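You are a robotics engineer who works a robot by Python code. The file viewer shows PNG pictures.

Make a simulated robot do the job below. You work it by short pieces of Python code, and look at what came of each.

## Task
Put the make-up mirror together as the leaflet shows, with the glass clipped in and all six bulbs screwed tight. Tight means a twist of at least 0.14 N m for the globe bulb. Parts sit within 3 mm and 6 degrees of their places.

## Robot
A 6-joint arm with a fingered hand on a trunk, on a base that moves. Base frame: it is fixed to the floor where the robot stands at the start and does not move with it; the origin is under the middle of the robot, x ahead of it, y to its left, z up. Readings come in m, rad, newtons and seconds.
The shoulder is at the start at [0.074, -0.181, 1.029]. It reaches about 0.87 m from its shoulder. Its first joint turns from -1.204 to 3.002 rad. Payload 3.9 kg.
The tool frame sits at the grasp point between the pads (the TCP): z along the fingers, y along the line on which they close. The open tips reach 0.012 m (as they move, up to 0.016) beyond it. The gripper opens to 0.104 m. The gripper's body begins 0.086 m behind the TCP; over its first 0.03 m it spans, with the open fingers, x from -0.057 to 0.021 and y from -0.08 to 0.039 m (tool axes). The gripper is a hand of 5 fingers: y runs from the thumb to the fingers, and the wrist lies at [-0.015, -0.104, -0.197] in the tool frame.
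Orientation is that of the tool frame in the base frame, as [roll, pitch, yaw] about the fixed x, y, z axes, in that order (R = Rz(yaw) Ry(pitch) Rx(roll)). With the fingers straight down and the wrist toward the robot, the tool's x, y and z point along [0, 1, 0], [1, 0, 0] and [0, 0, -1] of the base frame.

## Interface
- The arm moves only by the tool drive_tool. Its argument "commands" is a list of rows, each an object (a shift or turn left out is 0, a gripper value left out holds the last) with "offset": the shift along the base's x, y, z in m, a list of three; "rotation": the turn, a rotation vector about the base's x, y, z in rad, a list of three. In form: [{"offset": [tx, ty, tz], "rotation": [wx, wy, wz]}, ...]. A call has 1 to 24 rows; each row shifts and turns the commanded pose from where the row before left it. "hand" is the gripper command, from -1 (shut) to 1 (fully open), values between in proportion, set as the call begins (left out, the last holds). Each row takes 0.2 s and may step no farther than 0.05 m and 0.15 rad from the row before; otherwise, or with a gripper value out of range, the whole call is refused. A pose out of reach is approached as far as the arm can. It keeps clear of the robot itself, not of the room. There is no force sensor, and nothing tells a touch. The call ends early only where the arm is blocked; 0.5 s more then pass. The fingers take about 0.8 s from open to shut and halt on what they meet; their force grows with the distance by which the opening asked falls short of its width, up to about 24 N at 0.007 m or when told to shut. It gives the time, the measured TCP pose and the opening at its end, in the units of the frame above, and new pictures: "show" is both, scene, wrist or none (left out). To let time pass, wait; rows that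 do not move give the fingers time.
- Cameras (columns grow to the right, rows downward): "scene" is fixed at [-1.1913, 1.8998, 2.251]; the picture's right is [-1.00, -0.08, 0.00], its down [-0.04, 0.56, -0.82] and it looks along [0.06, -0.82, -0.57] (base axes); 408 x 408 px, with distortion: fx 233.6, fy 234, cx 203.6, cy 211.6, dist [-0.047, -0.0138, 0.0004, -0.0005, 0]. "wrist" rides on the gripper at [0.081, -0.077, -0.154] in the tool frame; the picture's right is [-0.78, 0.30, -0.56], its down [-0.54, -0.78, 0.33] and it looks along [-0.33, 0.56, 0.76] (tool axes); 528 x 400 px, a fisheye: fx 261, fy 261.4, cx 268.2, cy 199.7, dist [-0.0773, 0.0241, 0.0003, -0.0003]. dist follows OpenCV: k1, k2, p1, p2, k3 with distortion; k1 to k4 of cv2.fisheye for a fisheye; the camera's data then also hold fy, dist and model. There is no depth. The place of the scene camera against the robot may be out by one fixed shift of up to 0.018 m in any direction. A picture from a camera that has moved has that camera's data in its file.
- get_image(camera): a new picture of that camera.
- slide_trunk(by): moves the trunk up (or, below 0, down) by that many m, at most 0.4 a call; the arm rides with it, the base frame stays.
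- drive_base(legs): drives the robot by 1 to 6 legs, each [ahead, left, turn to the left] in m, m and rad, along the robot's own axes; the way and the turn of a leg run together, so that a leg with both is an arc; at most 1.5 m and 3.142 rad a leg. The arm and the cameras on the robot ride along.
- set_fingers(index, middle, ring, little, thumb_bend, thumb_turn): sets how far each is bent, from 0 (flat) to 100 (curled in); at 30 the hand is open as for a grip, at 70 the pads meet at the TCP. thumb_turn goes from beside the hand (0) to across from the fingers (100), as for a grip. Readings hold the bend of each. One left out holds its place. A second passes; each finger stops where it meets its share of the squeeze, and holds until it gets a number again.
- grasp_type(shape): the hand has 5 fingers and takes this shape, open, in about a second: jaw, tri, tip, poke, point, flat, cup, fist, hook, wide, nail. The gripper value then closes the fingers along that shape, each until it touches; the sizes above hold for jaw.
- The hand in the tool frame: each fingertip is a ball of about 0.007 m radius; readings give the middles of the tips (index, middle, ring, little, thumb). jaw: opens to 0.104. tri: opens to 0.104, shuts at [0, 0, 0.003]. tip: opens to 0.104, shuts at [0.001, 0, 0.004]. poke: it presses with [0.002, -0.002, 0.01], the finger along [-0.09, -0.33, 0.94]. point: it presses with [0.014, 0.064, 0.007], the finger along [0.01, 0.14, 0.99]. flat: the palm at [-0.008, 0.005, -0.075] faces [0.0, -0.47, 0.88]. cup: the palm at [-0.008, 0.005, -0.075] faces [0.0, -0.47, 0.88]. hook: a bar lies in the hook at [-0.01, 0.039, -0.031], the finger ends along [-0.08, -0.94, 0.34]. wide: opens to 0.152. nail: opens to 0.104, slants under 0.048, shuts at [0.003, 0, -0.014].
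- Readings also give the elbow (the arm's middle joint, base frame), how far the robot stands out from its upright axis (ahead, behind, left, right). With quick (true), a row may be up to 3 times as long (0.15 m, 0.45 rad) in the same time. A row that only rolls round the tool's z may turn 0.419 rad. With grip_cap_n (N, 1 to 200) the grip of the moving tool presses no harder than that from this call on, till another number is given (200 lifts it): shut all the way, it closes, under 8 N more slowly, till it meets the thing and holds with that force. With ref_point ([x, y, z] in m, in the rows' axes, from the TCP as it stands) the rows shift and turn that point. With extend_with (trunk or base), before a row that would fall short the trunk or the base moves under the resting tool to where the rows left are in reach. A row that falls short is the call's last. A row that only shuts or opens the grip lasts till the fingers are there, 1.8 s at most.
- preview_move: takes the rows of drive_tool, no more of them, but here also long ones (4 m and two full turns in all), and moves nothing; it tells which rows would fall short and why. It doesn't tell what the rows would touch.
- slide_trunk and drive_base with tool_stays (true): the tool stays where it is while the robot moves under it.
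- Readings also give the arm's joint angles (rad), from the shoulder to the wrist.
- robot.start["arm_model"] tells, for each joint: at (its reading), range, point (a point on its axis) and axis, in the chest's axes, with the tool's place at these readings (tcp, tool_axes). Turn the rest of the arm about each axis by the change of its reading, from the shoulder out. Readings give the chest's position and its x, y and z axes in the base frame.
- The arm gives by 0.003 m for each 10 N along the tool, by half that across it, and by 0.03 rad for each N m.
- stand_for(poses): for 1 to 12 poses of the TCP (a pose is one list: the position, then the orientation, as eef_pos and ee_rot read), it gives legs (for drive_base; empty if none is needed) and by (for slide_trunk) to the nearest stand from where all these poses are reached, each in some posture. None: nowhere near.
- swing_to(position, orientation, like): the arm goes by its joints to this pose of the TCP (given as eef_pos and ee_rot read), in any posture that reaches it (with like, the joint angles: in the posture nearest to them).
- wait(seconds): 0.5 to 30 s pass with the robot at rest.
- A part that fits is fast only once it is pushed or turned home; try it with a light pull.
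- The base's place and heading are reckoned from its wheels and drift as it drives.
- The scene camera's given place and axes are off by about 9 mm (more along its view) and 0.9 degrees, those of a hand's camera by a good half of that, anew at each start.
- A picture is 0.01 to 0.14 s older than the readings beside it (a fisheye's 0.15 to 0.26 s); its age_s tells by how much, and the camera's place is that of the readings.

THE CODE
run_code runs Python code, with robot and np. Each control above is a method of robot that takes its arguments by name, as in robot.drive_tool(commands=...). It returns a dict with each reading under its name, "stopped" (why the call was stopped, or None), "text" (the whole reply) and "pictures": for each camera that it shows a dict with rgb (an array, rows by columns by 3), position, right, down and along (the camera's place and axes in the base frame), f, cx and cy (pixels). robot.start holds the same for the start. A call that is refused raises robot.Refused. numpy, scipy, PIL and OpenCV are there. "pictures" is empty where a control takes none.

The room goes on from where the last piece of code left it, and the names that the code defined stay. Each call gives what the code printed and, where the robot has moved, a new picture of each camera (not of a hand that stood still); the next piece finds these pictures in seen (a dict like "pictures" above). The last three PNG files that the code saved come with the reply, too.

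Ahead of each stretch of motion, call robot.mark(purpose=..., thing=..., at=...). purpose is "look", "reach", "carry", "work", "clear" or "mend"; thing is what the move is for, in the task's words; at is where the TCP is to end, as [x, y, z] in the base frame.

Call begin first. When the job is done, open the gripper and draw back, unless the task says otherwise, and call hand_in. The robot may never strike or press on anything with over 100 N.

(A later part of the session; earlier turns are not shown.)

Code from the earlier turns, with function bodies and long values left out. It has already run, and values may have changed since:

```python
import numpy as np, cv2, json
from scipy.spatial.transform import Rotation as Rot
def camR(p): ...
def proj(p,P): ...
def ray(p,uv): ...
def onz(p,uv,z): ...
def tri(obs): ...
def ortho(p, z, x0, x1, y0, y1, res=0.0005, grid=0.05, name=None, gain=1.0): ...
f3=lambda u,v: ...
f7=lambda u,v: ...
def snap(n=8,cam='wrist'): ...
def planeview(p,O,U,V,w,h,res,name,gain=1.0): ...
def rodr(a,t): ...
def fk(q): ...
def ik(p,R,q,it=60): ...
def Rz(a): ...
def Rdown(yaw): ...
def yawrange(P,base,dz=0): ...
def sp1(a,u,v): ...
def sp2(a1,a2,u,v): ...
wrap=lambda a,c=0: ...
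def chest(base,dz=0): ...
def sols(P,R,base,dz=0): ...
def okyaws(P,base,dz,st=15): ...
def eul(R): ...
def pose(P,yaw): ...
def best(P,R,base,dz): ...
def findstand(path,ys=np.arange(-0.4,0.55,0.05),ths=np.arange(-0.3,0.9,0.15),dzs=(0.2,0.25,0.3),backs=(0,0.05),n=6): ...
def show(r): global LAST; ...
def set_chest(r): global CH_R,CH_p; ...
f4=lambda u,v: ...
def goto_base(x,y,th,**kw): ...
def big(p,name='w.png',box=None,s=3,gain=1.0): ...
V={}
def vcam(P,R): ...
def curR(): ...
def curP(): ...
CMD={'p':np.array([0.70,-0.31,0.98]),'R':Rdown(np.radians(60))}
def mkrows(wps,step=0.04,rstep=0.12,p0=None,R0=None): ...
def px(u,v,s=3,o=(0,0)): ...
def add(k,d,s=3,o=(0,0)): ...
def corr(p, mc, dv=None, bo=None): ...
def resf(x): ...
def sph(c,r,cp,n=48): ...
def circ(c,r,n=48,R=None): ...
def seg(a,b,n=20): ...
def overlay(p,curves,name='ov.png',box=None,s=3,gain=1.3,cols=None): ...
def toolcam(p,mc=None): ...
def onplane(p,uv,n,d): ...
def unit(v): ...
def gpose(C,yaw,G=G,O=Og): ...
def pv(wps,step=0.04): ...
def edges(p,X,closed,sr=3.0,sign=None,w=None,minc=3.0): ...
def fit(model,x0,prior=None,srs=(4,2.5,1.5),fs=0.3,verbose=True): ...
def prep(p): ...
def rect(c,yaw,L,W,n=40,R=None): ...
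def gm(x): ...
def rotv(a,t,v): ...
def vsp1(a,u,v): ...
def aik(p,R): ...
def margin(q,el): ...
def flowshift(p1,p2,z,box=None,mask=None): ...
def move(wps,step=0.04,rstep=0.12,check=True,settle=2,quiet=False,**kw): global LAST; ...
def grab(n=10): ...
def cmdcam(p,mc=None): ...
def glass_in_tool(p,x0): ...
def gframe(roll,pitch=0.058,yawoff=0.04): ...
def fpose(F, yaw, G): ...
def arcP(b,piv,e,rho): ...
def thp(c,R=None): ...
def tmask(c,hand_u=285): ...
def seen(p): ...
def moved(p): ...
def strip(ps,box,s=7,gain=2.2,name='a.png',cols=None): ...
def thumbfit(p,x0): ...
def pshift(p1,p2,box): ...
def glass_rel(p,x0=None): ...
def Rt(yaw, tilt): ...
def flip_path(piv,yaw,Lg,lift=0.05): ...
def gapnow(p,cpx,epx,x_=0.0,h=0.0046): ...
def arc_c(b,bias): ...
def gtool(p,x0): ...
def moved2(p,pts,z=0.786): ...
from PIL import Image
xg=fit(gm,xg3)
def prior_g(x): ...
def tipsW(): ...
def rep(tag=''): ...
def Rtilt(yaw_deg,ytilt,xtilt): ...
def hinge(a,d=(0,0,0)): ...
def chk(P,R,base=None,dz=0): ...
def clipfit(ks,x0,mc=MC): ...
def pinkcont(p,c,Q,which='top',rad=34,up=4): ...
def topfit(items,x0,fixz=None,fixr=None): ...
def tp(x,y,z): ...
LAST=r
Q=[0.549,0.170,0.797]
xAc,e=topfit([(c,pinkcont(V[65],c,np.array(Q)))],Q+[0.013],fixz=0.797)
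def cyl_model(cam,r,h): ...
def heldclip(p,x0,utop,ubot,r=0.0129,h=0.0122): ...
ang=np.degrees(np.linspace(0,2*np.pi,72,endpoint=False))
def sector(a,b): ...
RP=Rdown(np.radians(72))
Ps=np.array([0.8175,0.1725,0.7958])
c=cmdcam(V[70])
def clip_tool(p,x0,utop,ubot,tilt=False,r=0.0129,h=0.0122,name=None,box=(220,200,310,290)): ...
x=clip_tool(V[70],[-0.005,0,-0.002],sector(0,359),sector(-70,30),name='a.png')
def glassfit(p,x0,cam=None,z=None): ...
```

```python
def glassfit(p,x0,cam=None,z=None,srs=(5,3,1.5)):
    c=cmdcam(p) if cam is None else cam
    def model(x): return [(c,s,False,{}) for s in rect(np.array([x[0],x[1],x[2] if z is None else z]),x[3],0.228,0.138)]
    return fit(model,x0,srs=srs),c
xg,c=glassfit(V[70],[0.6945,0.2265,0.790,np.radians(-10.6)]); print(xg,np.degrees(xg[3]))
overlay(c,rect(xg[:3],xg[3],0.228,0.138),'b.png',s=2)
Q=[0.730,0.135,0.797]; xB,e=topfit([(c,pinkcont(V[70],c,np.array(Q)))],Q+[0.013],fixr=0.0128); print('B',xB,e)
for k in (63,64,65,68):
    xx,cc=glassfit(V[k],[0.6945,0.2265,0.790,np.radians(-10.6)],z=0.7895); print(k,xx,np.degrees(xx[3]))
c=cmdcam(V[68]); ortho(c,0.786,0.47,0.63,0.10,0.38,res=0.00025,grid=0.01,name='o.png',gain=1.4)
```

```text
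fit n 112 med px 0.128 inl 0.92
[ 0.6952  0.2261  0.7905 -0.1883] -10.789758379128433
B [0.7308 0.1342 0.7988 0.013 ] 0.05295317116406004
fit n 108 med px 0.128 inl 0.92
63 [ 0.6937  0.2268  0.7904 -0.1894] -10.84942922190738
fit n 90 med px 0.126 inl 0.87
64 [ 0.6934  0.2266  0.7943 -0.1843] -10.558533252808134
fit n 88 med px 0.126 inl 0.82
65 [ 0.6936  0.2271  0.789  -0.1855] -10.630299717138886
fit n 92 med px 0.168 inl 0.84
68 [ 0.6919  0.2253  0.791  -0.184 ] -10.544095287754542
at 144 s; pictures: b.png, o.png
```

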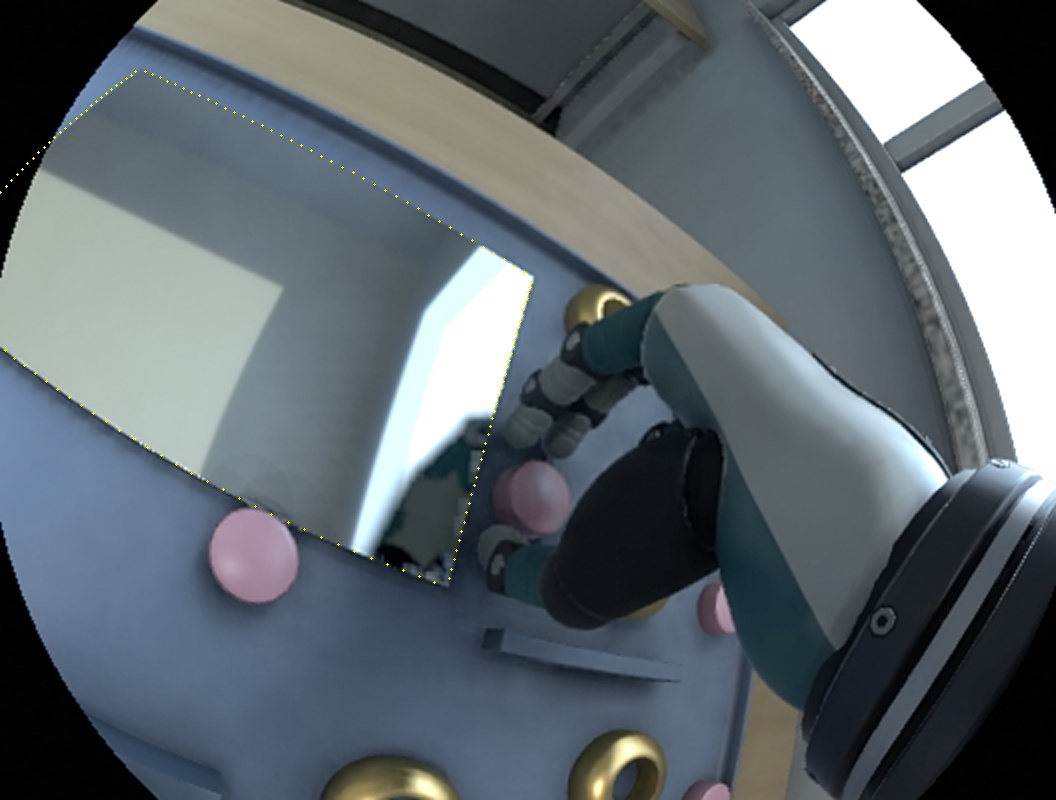

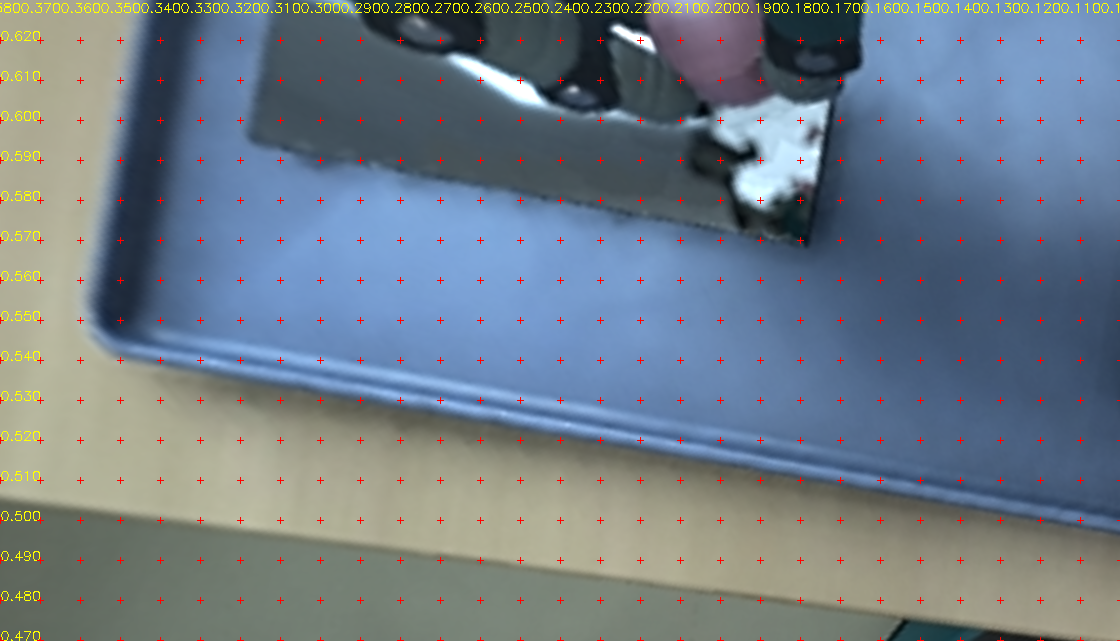

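```python
AX=np.array([np.cos(np.radians(-10.6)),np.sin(np.radians(-10.6)),0]); LY=np.array([-AX[1],AX[0],0])
ct=CMD['p']+CMD['R']@np.array([-0.0069,0.002,-0.0016])
want=np.array([0.003,-0.0005,0.0010])
Pg=ct-RP@want; print(Pg)
robot.mark(purpose='reach',thing='clip (as a pusher for the glass)',at=Pg.tolist())
move([(CMD['p']+RP@np.array([-0.002,0.0025,-0.002]),RP),(Pg,RP)],quiet=True,settle=1); rep('re-seat')
V[71]=grab(6)
move([(Pg,RP)],quiet=True,settle=2,hand=-1,grip_cap_n=14); rep('closed'); print(LAST['finger_gap'])
V[72]=grab(6)
print(clip_tool(V[71],want,sector(0,359),sector(-60,30),name='a.png',box=(205,200,295,290)))
print(clip_tool(V[72],want,sector(-50,220),sector(-50,30),name='b.png',box=(205,200,295,290)))
```

```text
[0.8277 0.1718 0.7984]
re-seat t 145.9 tcp [0.8274 0.1728 0.7981] cmd [0.8277 0.1718 0.7984] ytilt 0.0026/0.0000 bend [56.0, 56.0, 95.0, 96.0, 57.0, 100.0]
   tool idx [0.009  0.025  0.0036] mid [-0.0089  0.0258  0.0046] ring [-0.0249 -0.0076 -0.0547] th [ 0.0004 -0.0242  0.0036]
   world idx [0.8265 0.1994 0.7946] mid [0.8438 0.1946 0.7936] ring [0.8488 0.1578 0.8528] th [0.8196 0.1499 0.7944] d 0.0499
closed t 147.4 tcp [0.8276 0.1726 0.7983] cmd [0.8277 0.1718 0.7984] ytilt 0.0026/0.0000 bend [71.0, 61.0, 95.0, 97.0, 64.0, 100.0]
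   tool idx [0.0083 0.004  0.0035] mid [-0.0086  0.019   0.004 ] ring [-0.0249 -0.0071 -0.0552] th [ 0.0003 -0.0139  0.0035]
   world idx [0.8209 0.179  0.7948] mid [0.8416 0.1881 0.7943] ring [0.8491 0.1581 0.8535] th [0.8231 0.1595 0.7948] d 0.0196
0.013
fit n 14 med px 0.148 inl 0.93
[-0.0053  0.008   0.0189  0.      0.    ]
fit n 27 med px 0.43 inl 0.63
[ 0.0091 -0.0044 -0.009   0.      0.    ]
at 147 s; pictures: scene, wrist, a.png, b.png
```

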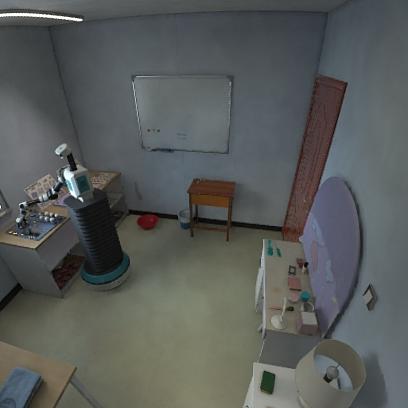

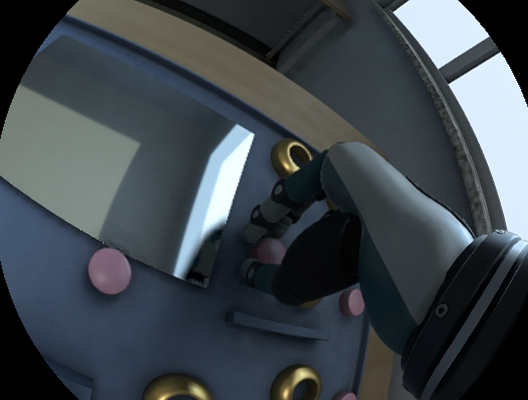

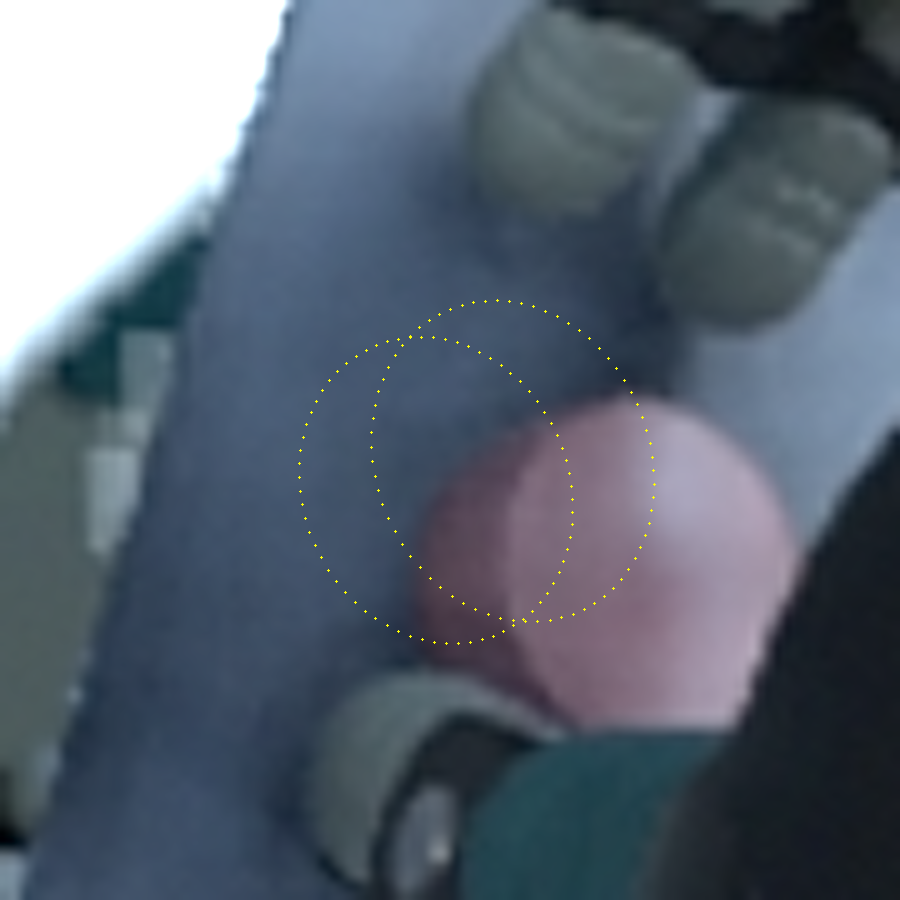

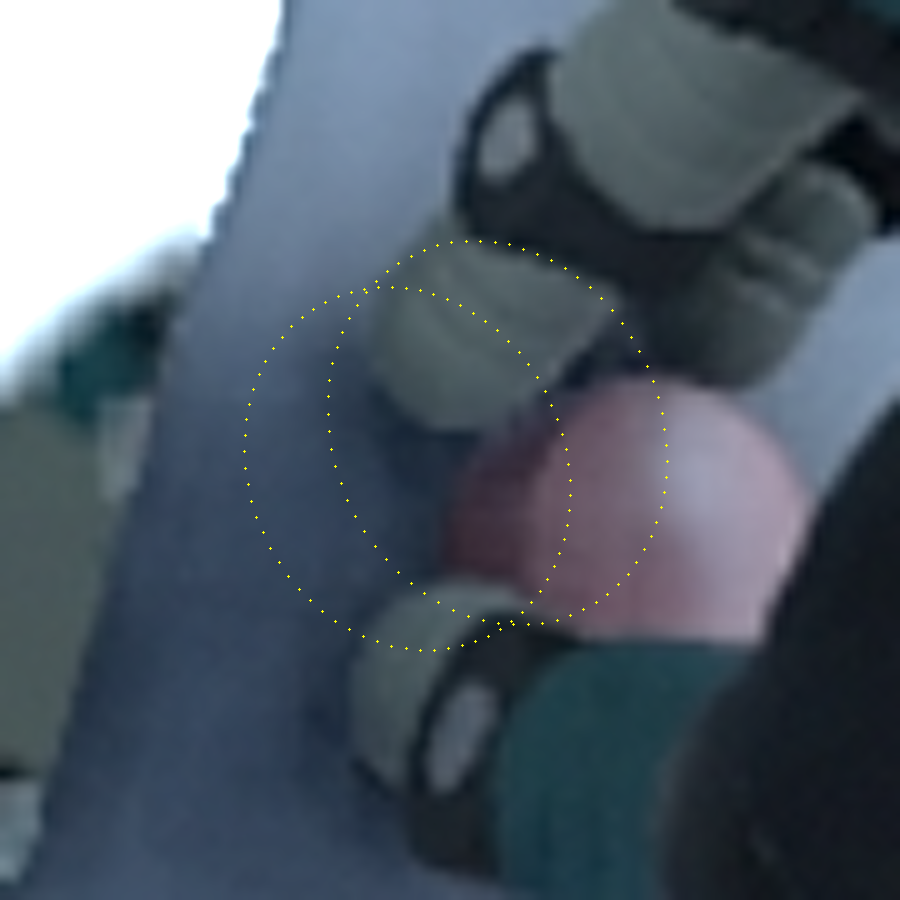

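```python
x71=clip_tool(V[71],[-0.009,-0.002,0.001],sector(-40,150),sector(-50,30),name='a.png',box=(205,200,295,290)); print(x71, V[71]['cp']+V[71]['cR']@x71[:3])
x72=clip_tool(V[72],[-0.010,0.0,0.001],sector(-20,150),sector(-30,30),name='b.png',box=(205,200,295,290)); print(x72, V[72]['cp']+V[72]['cR']@x72[:3])
ims=[]
for k in (69,70,71,72):
    ortho(cmdcam(V[k]),0.797,0.77,0.87,0.11,0.23,res=0.0003,grid=0.02,name='o.png',gain=2.0); ims.append(np.array(Image.open('o.png')))
Image.fromarray(np.hstack(ims)).save('o.png')
```

```text
fit n 40 med px 0.137 inl 0.95
[-0.0124 -0.0012  0.0046  0.      0.    ] [0.8391 0.1669 0.7938]
fit n 34 med px 0.216 inl 0.91
[-0.0163  0.0045  0.01    0.      0.    ] [0.8446 0.1711 0.7884]
at 147 s; pictures: a.png, b.png, o.png
```

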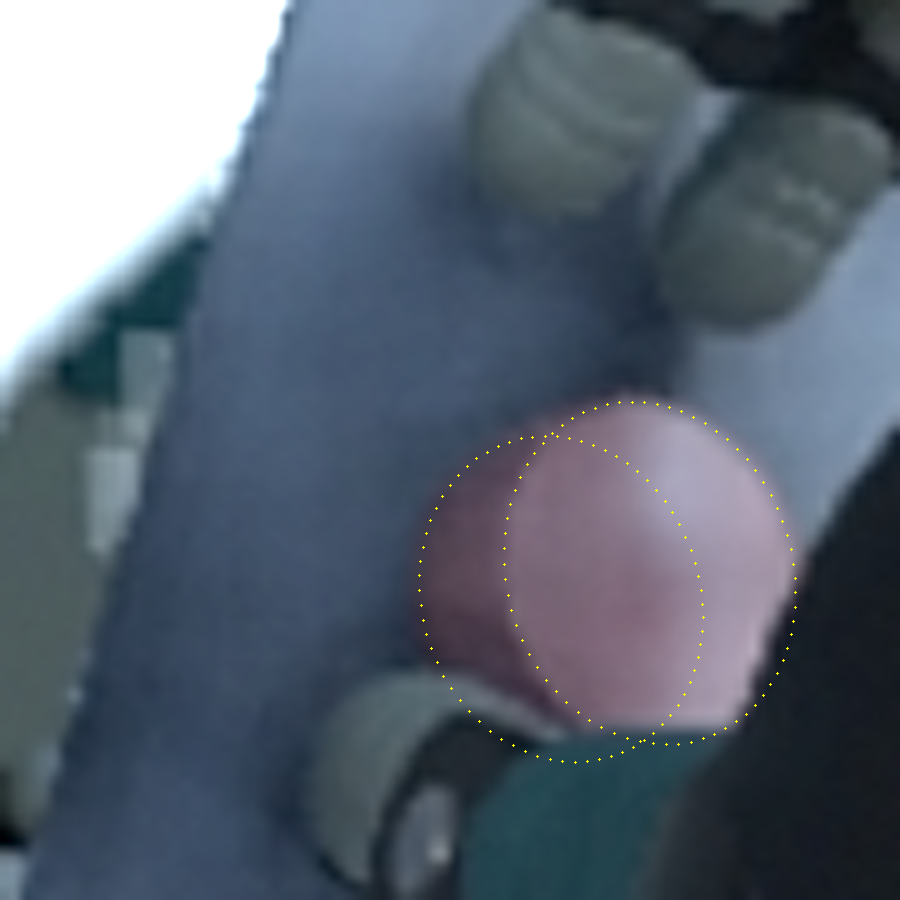

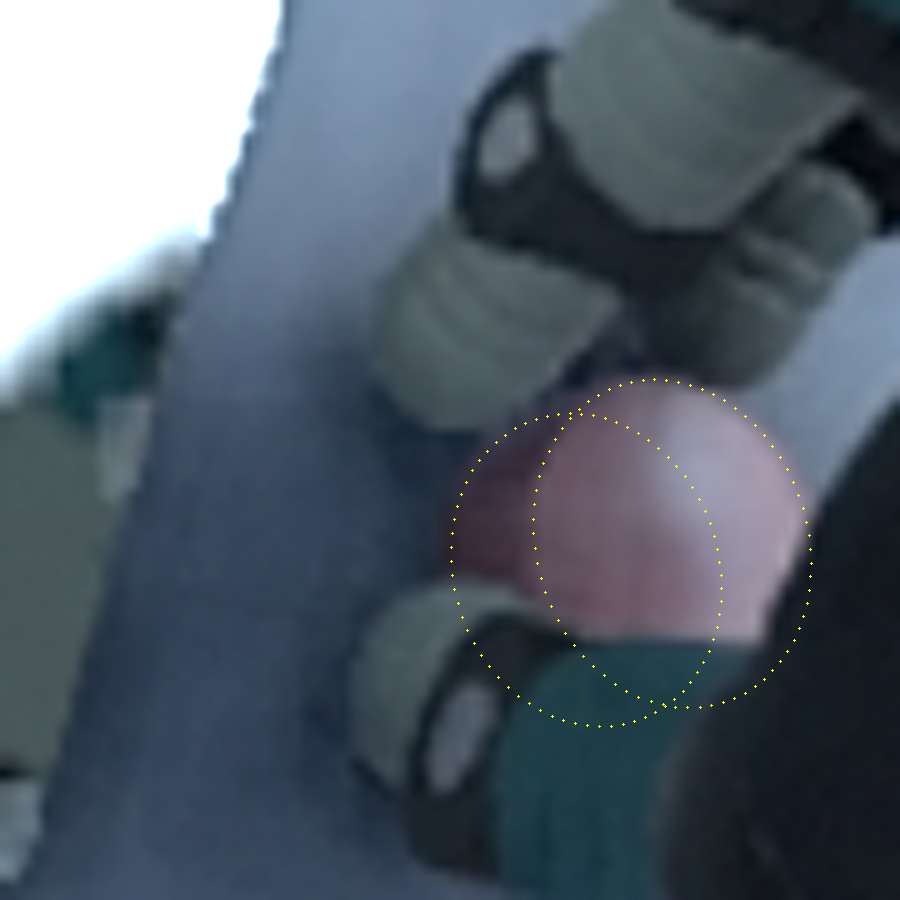

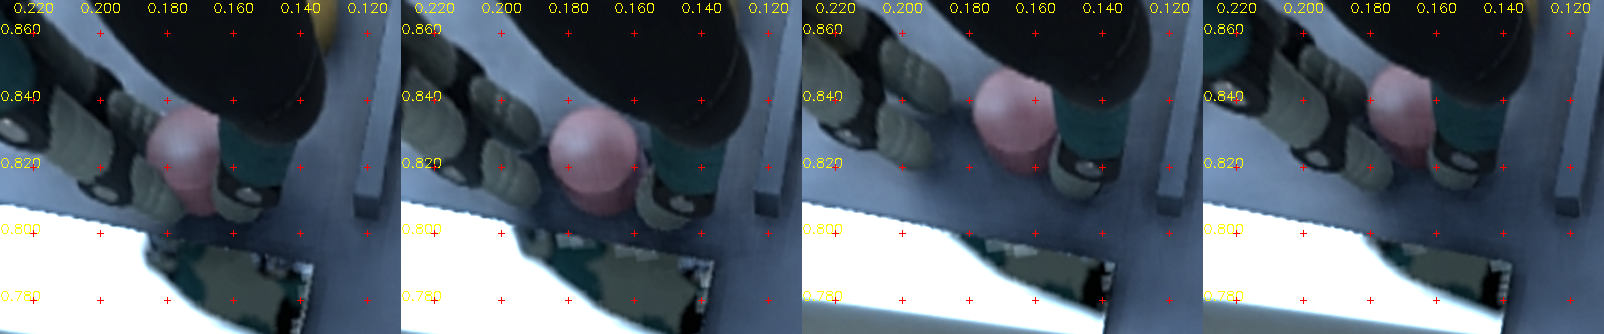

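```python
robot.mark(purpose='mend',thing='clip (as a pusher for the glass)',at=[0.839,0.168,0.7984])
move([(Pg,RP)],quiet=True,settle=3,hand=-0.12); rep('open'); print(LAST['finger_gap'])
V[73]=grab(8)
def clip_on_floor(p,x0,utop,ubot,ztop,name=None,box=(205,200,305,300),r=0.0129,h=0.0122):
    prep(p); cam=cmdcam(p)
    Rz_=p['cR']
    def cv(x): 
        ct=np.array([x[0],x[1],ztop]); return circ(ct,r,72,Rz_),circ(ct-[0,0,h],r,72,Rz_)
    def model(x):
        t,b=cv(x); return [(cam,t,True,dict(use=utop)),(cam,b,True,dict(use=ubot))]
    x=fit(model,x0)
    if name: overlay(cam,list(cv(x)),name,box=box,s=9,gain=2.0)
    return np.array([x[0],x[1],ztop])
ct=clip_on_floor(V[73],[0.838,0.168],sector(-60,150),sector(-60,30),0.7976,name='a.png'); print(ct,RP.T@(ct-CMD['p']))
```

```text
open t 149.4 tcp [0.8275 0.1727 0.7982] cmd [0.8277 0.1718 0.7984] ytilt 0.0026/0.0000 bend [53.0, 53.0, 95.0, 96.0, 53.0, 100.0]
   tool idx [0.0083 0.0297 0.004 ] mid [-0.0089  0.0291  0.0035] ring [-0.025  -0.0069 -0.0549] th [-0.0003 -0.0313  0.0031]
   world idx [0.8287 0.2035 0.7943] mid [0.8449 0.1977 0.7948] ring [0.8492 0.1583 0.8531] th [0.8182 0.1428 0.795 ] d 0.0616
0.0434
fit n 44 med px 0.129 inl 0.95
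[0.8401 0.168  0.7976] [-0.013   0.0002  0.0008]
at 149 s; pictures: scene, wrist, a.png
```

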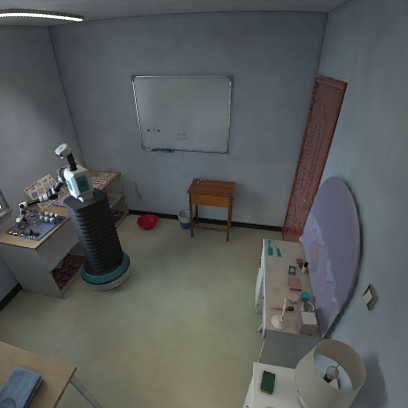

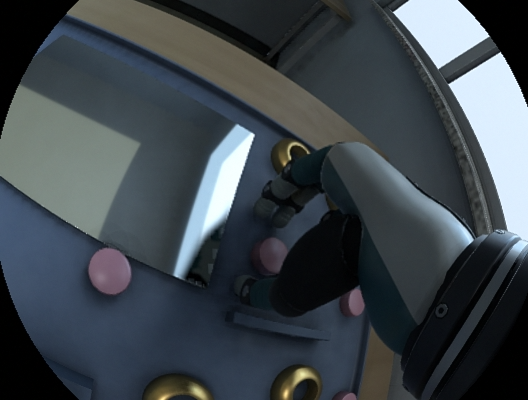

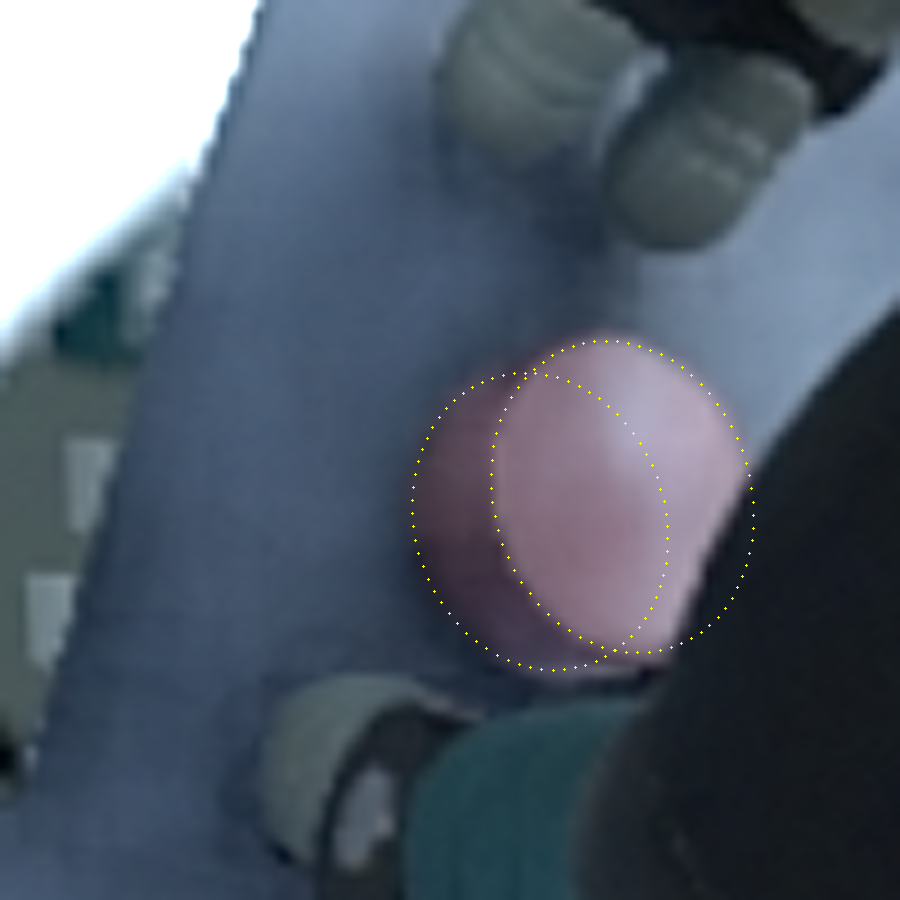

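```python
want=np.array([0.002,-0.0005,0.0008])
Pg=ct-RP@want; print(Pg)
move([(Pg,RP)],step=0.009,quiet=True,settle=2); rep('re-seat')
V[74]=grab(6)
ct2=clip_on_floor(V[74],ct[:2],sector(-60,200),sector(-60,30),0.7976,name='a.png',box=(195,195,295,295)); d=RP.T@(ct2-CMD['p']); print(ct2,d)
if np.linalg.norm(d[:2]-want[:2])<0.0025:
    move([(Pg,RP)],quiet=True,settle=2,hand=-1,grip_cap_n=14); rep('closed'); print(LAST['finger_gap'])
    V[75]=grab(6)
    print(clip_tool(V[75],d,sector(-50,220),sector(-50,30),name='b.png',box=(205,200,295,290)))
```

```text
[0.8421 0.1678 0.7984]
re-seat t 151.4 tcp [0.8419 0.1702 0.7985] cmd [0.8421 0.1678 0.7984] ytilt 0.0026/0.0000 bend [53.0, 53.0, 95.0, 96.0, 53.0, 100.0]
   tool idx [0.0083 0.0297 0.004 ] mid [-0.0089  0.0291  0.0035] ring [-0.025  -0.0069 -0.0549] th [-0.0003 -0.0313  0.0031]
   world idx [0.8431 0.201  0.7946] mid [0.8593 0.1952 0.7951] ring [0.8636 0.1558 0.8534] th [0.8326 0.1403 0.7953] d 0.0616
fit n 72 med px 0.128 inl 0.97
[0.8403 0.1681 0.7976] [ 0.0018 -0.0004  0.0008]
closed t 153.1 tcp [0.8418 0.1692 0.7992] cmd [0.8421 0.1678 0.7984] ytilt 0.0026/0.0000 bend [63.0, 64.0, 98.0, 100.0, 62.0, 100.0]
   tool idx [0.0101 0.0142 0.0048] mid [-0.0081  0.0152  0.0029] ring [-0.0252 -0.0068 -0.0589] th [ 0.     -0.0183  0.003 ]
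   world idx [0.8365 0.1858 0.7944] mid [0.8542 0.1812 0.7963] ring [0.8636 0.1549 0.8581] th [0.8362 0.1518 0.7962] d 0.0341
0.0168
fit n 64 med px 0.134 inl 0.88
[ 0.0004 -0.0002  0.0033  0.      0.    ]
at 153 s; pictures: scene, wrist, a.png, b.png
```

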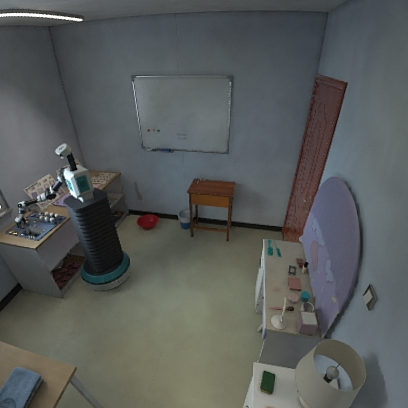

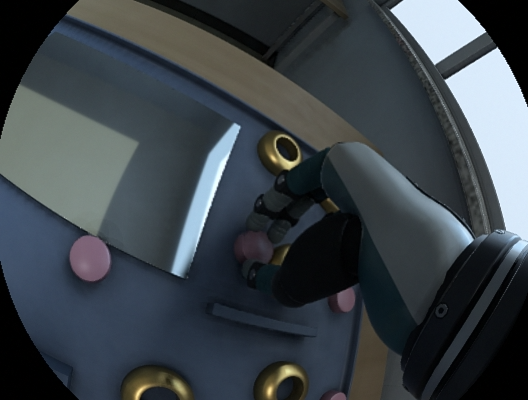

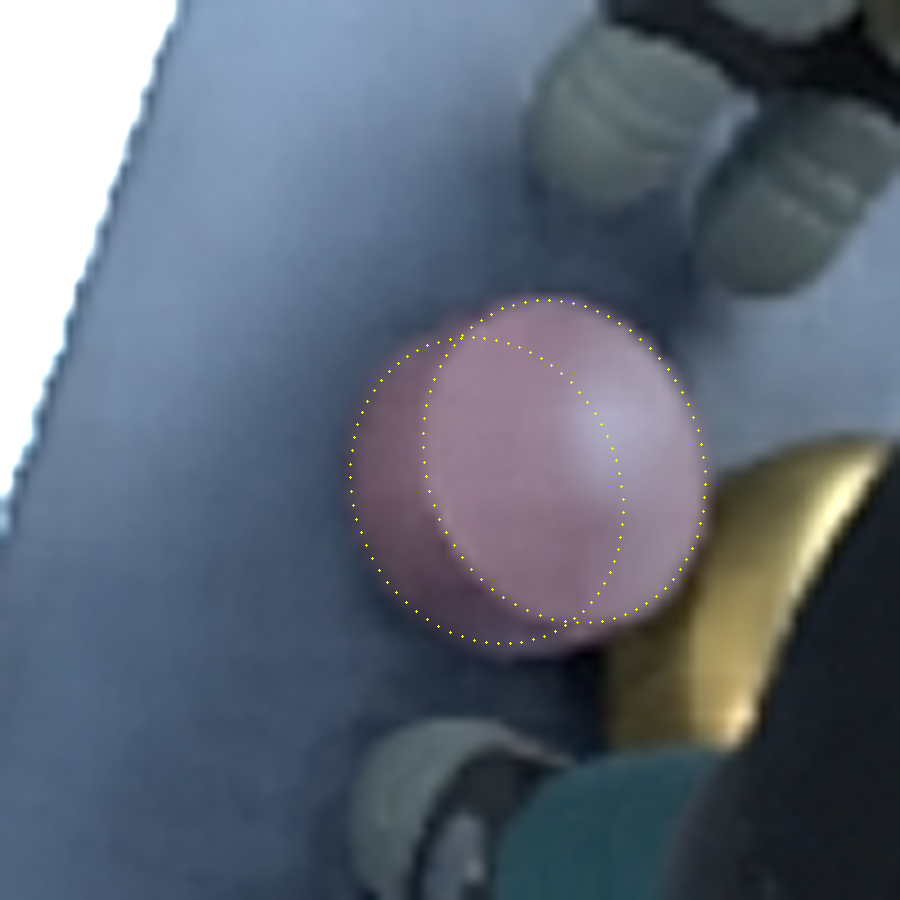

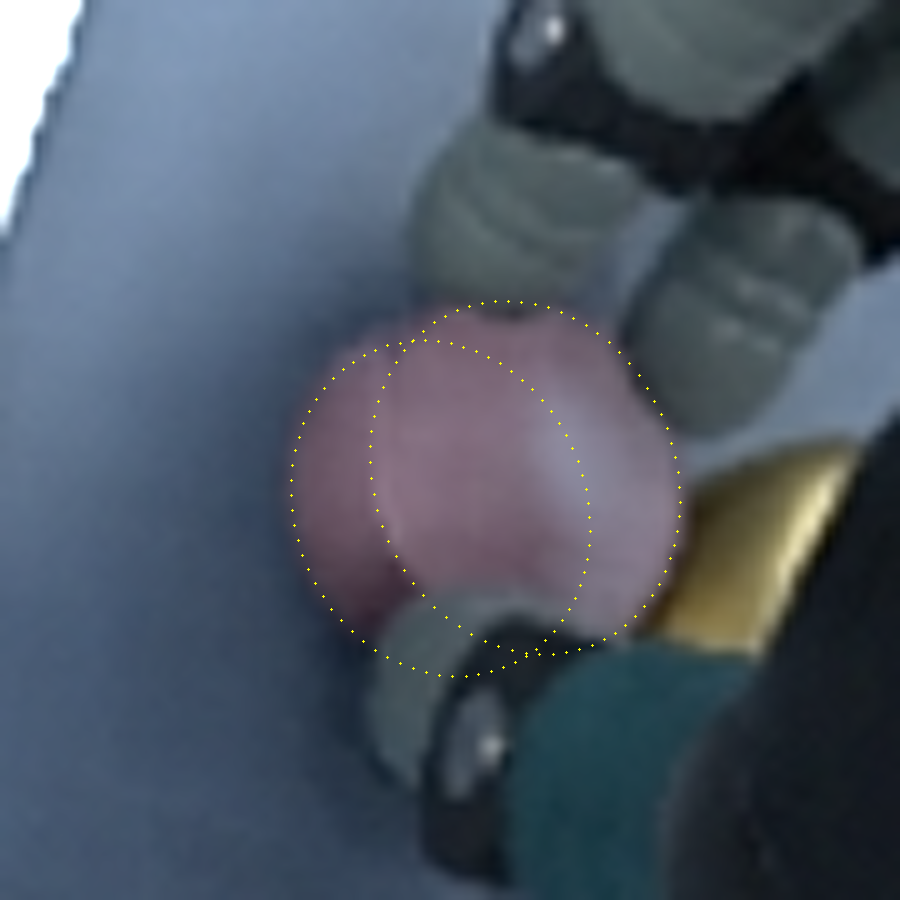

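```python
Pp=Pg-AX*0.081+[0,0,-0.0008]
robot.mark(purpose='work',thing='glass',at=Pp.tolist())
move([(Pg-AX*0.022+[0,0,-0.0008],RP,0.022),(Pg-AX*0.074+[0,0,-0.0008],RP,0.018),(Pp,RP,0.007)],quiet=True,settle=1); rep('pushed'); print(LAST['finger_gap'])
V[76]=grab(6)
x=clip_tool(V[76],[0.001,0,0.001],sector(-50,220),sector(-50,30),name='a.png',box=(205,200,295,290)); print(x)
xg2,c=glassfit(V[76],[0.6952-0.051,0.2261+0.0096,0.790,np.radians(-11.5)],srs=(8,4,1.5)); print(xg2,np.degrees(xg2[3]))
overlay(c,rect(xg2[:3],xg2[3],0.228,0.138),'b.png',s=2)
Q=[0.730,0.135,0.797]; xB2,e=topfit([(c,pinkcont(V[76],c,np.array(Q)))],Q+[0.013],fixr=0.0128); print('B',xB2,e,'before',xB)
```

```text
pushed t 154.7 tcp [0.7627 0.1827 0.8   ] cmd [0.7625 0.1827 0.7976] ytilt 0.0046/0.0000 bend [64.0, 65.0, 99.0, 100.0, 62.0, 100.0]
   tool idx [0.0091 0.0141 0.0044] mid [-0.0086  0.0146  0.003 ] ring [-0.025  -0.0061 -0.0613] th [ 0.     -0.0183  0.003 ]
   world idx [0.7584 0.1989 0.7956] mid [0.7754 0.1939 0.7971] ring [0.7842 0.169  0.8614] th [0.7571 0.1653 0.7969] d 0.0337
0.0181
fit n 54 med px 0.151 inl 0.83
[-0.002   0.0009  0.0082  0.      0.    ]
fit n 118 med px 0.209 inl 0.83
[ 0.6437  0.2398  0.7932 -0.2698] -15.455674322173122
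B [0.7241 0.1373 0.7976 0.013 ] 0.11848018552600148 before [0.7308 0.1342 0.7988 0.013 ]
at 155 s; pictures: scene, wrist, a.png, b.png
```

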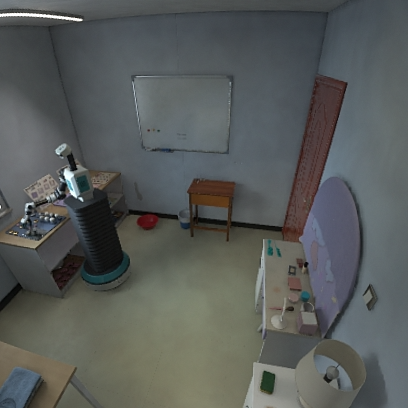

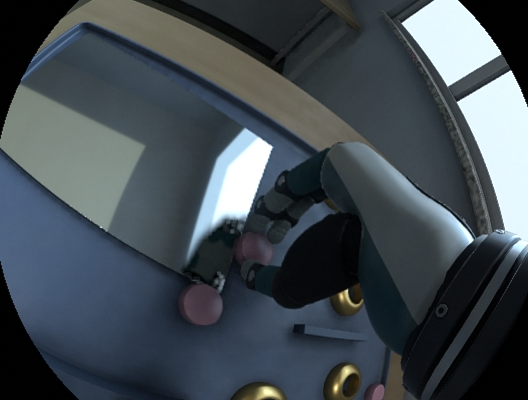

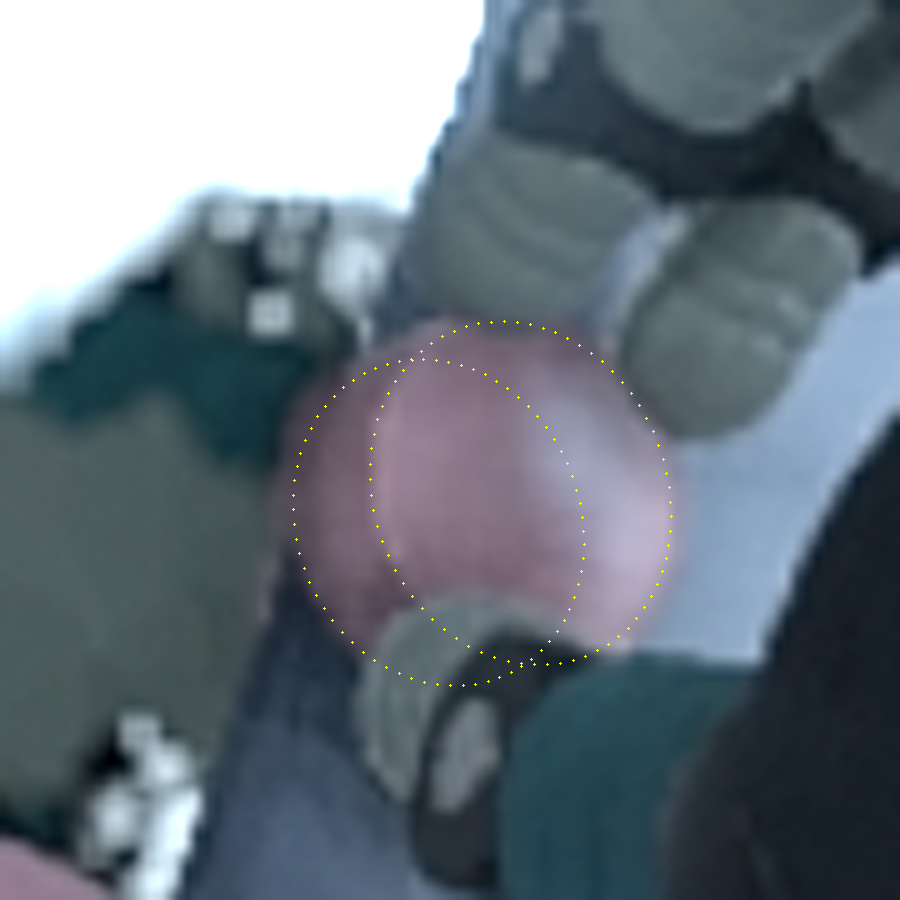

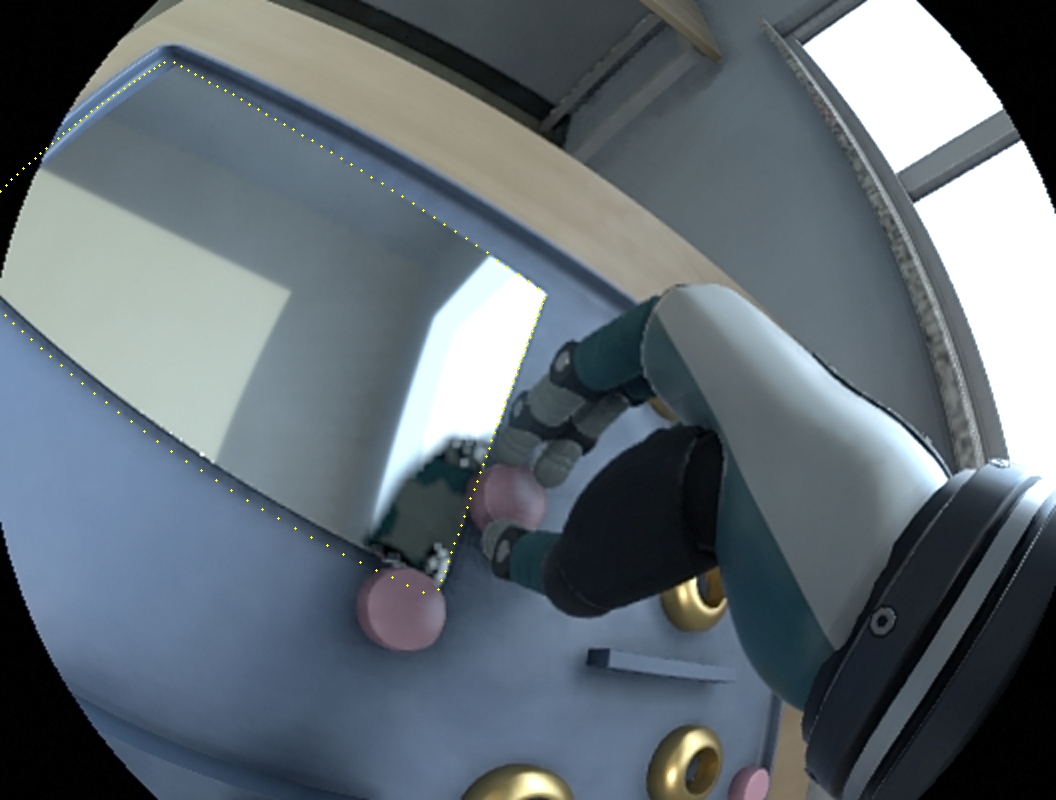

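```python
xg2,c=glassfit(V[76],[0.645,0.243,0.7895,np.radians(-15.3)],z=0.7890,srs=(6,3,1.5)); print(xg2,np.degrees(xg2[3]))
ims=[]
for k in (74,76):
    ortho(cmdcam(V[k]),0.788,0.50,0.90,0.02,0.38,res=0.00045,grid=0.02,name='o.png',gain=1.6); ims.append(np.array(Image.open('o.png')))
Image.fromarray(np.hstack(ims)).save('o.png')
big(V[76],'a.png',box=(0,0,140,110),s=9,gain=1.8)
```

```text
fit n 118 med px 0.25 inl 0.75
[ 0.6467  0.2441  0.7895 -0.2658] -15.231120235048476
at 155 s; pictures: o.png, a.png
```

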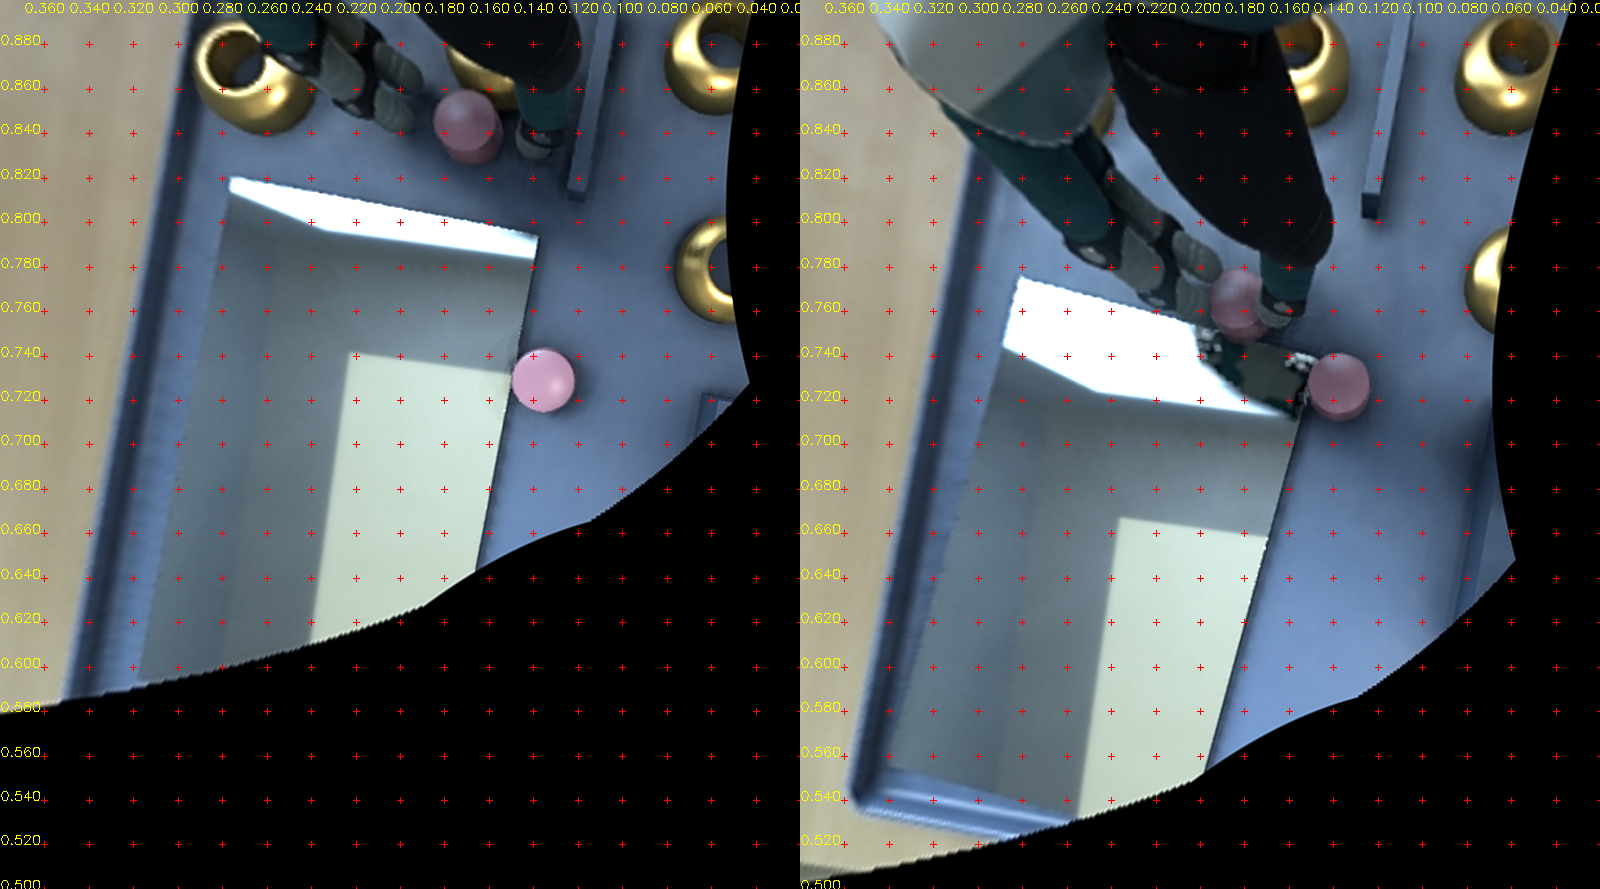

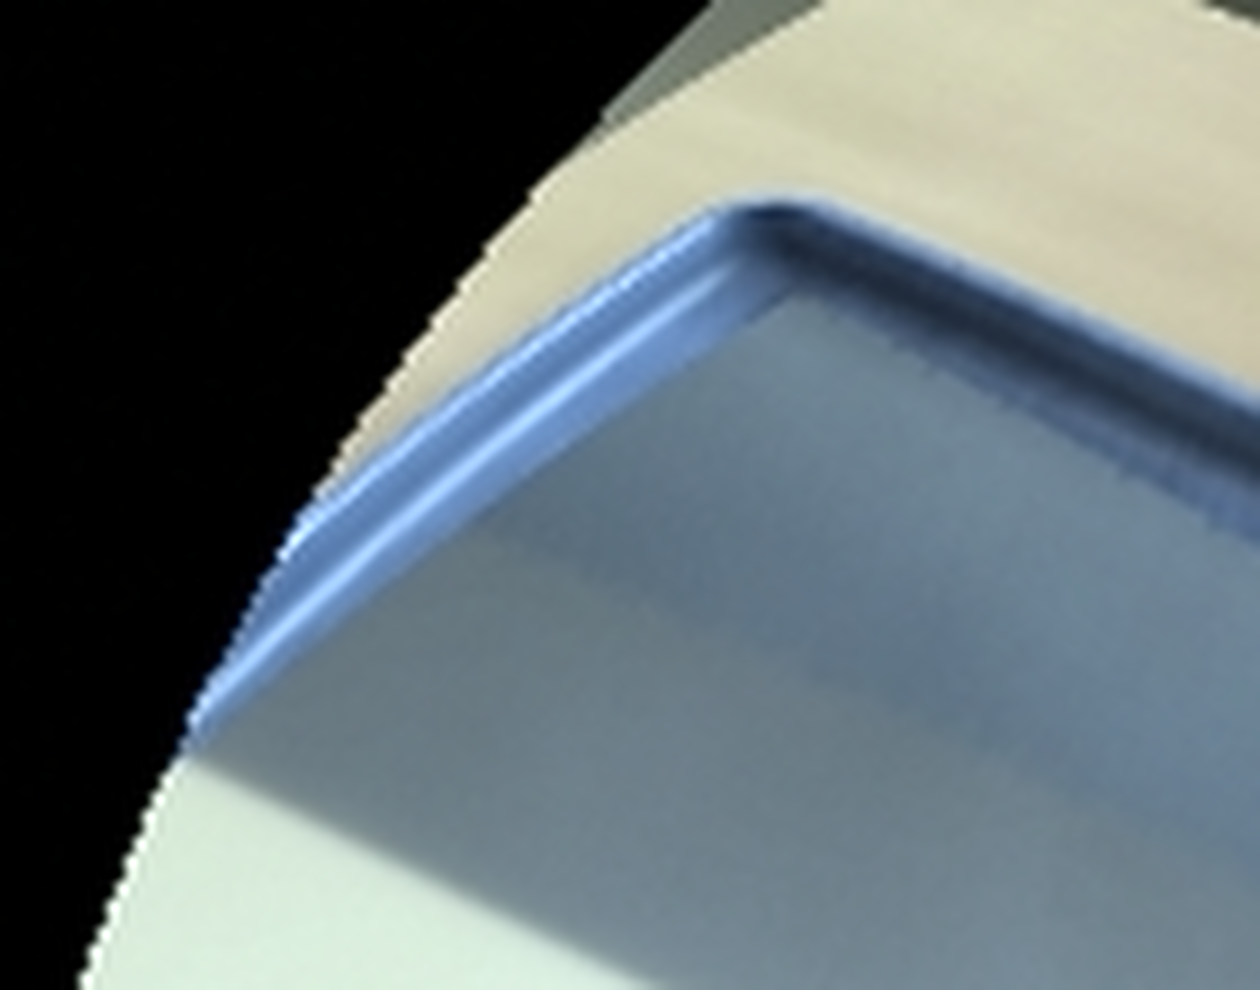

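```python
piv=np.array([0.5185,0.2075,0.0])
u=unit(np.r_[piv[:2]-np.array([0.749,0.186]),0])
P0=CMD['p'].copy()
wps=[(P0+u*0.0015+[0,0,0.002],RP),(P0+u*0.003+[0,0,0.005],RP),(P0+u*0.0045+[0,0,0.0095],RP)]
robot.mark(purpose='work',thing='glass',at=wps[-1][0].tolist())
move(wps,quiet=True,settle=0); rep('lift1'); print(LAST['finger_gap'])
V[77]=grab(3)
strip([V[76],V[77]],(0,20,330,340),s=2,gain=1.6,name='a.png')
strip([V[76],V[77]],(190,190,300,310),s=7,gain=2.0,name='b.png')
```

```text
lift1 t 156.4 tcp [0.7588 0.1826 0.807 ] cmd [0.758  0.1832 0.8071] ytilt 0.0006/0.0000 bend [71.0, 68.0, 99.0, 100.0, 66.0, 100.0]
   tool idx [0.0075 0.0062 0.0038] mid [-0.0093  0.0108  0.0036] ring [-0.025  -0.0061 -0.0613] th [ 0.001  -0.0066  0.0011]
   world idx [0.7536 0.1908 0.8032] mid [0.771  0.19   0.8034] ring [0.7808 0.1691 0.8683] th [0.7558 0.1766 0.8059] d 0.0146
0.0103
at 156 s; pictures: scene, wrist, a.png, b.png
```

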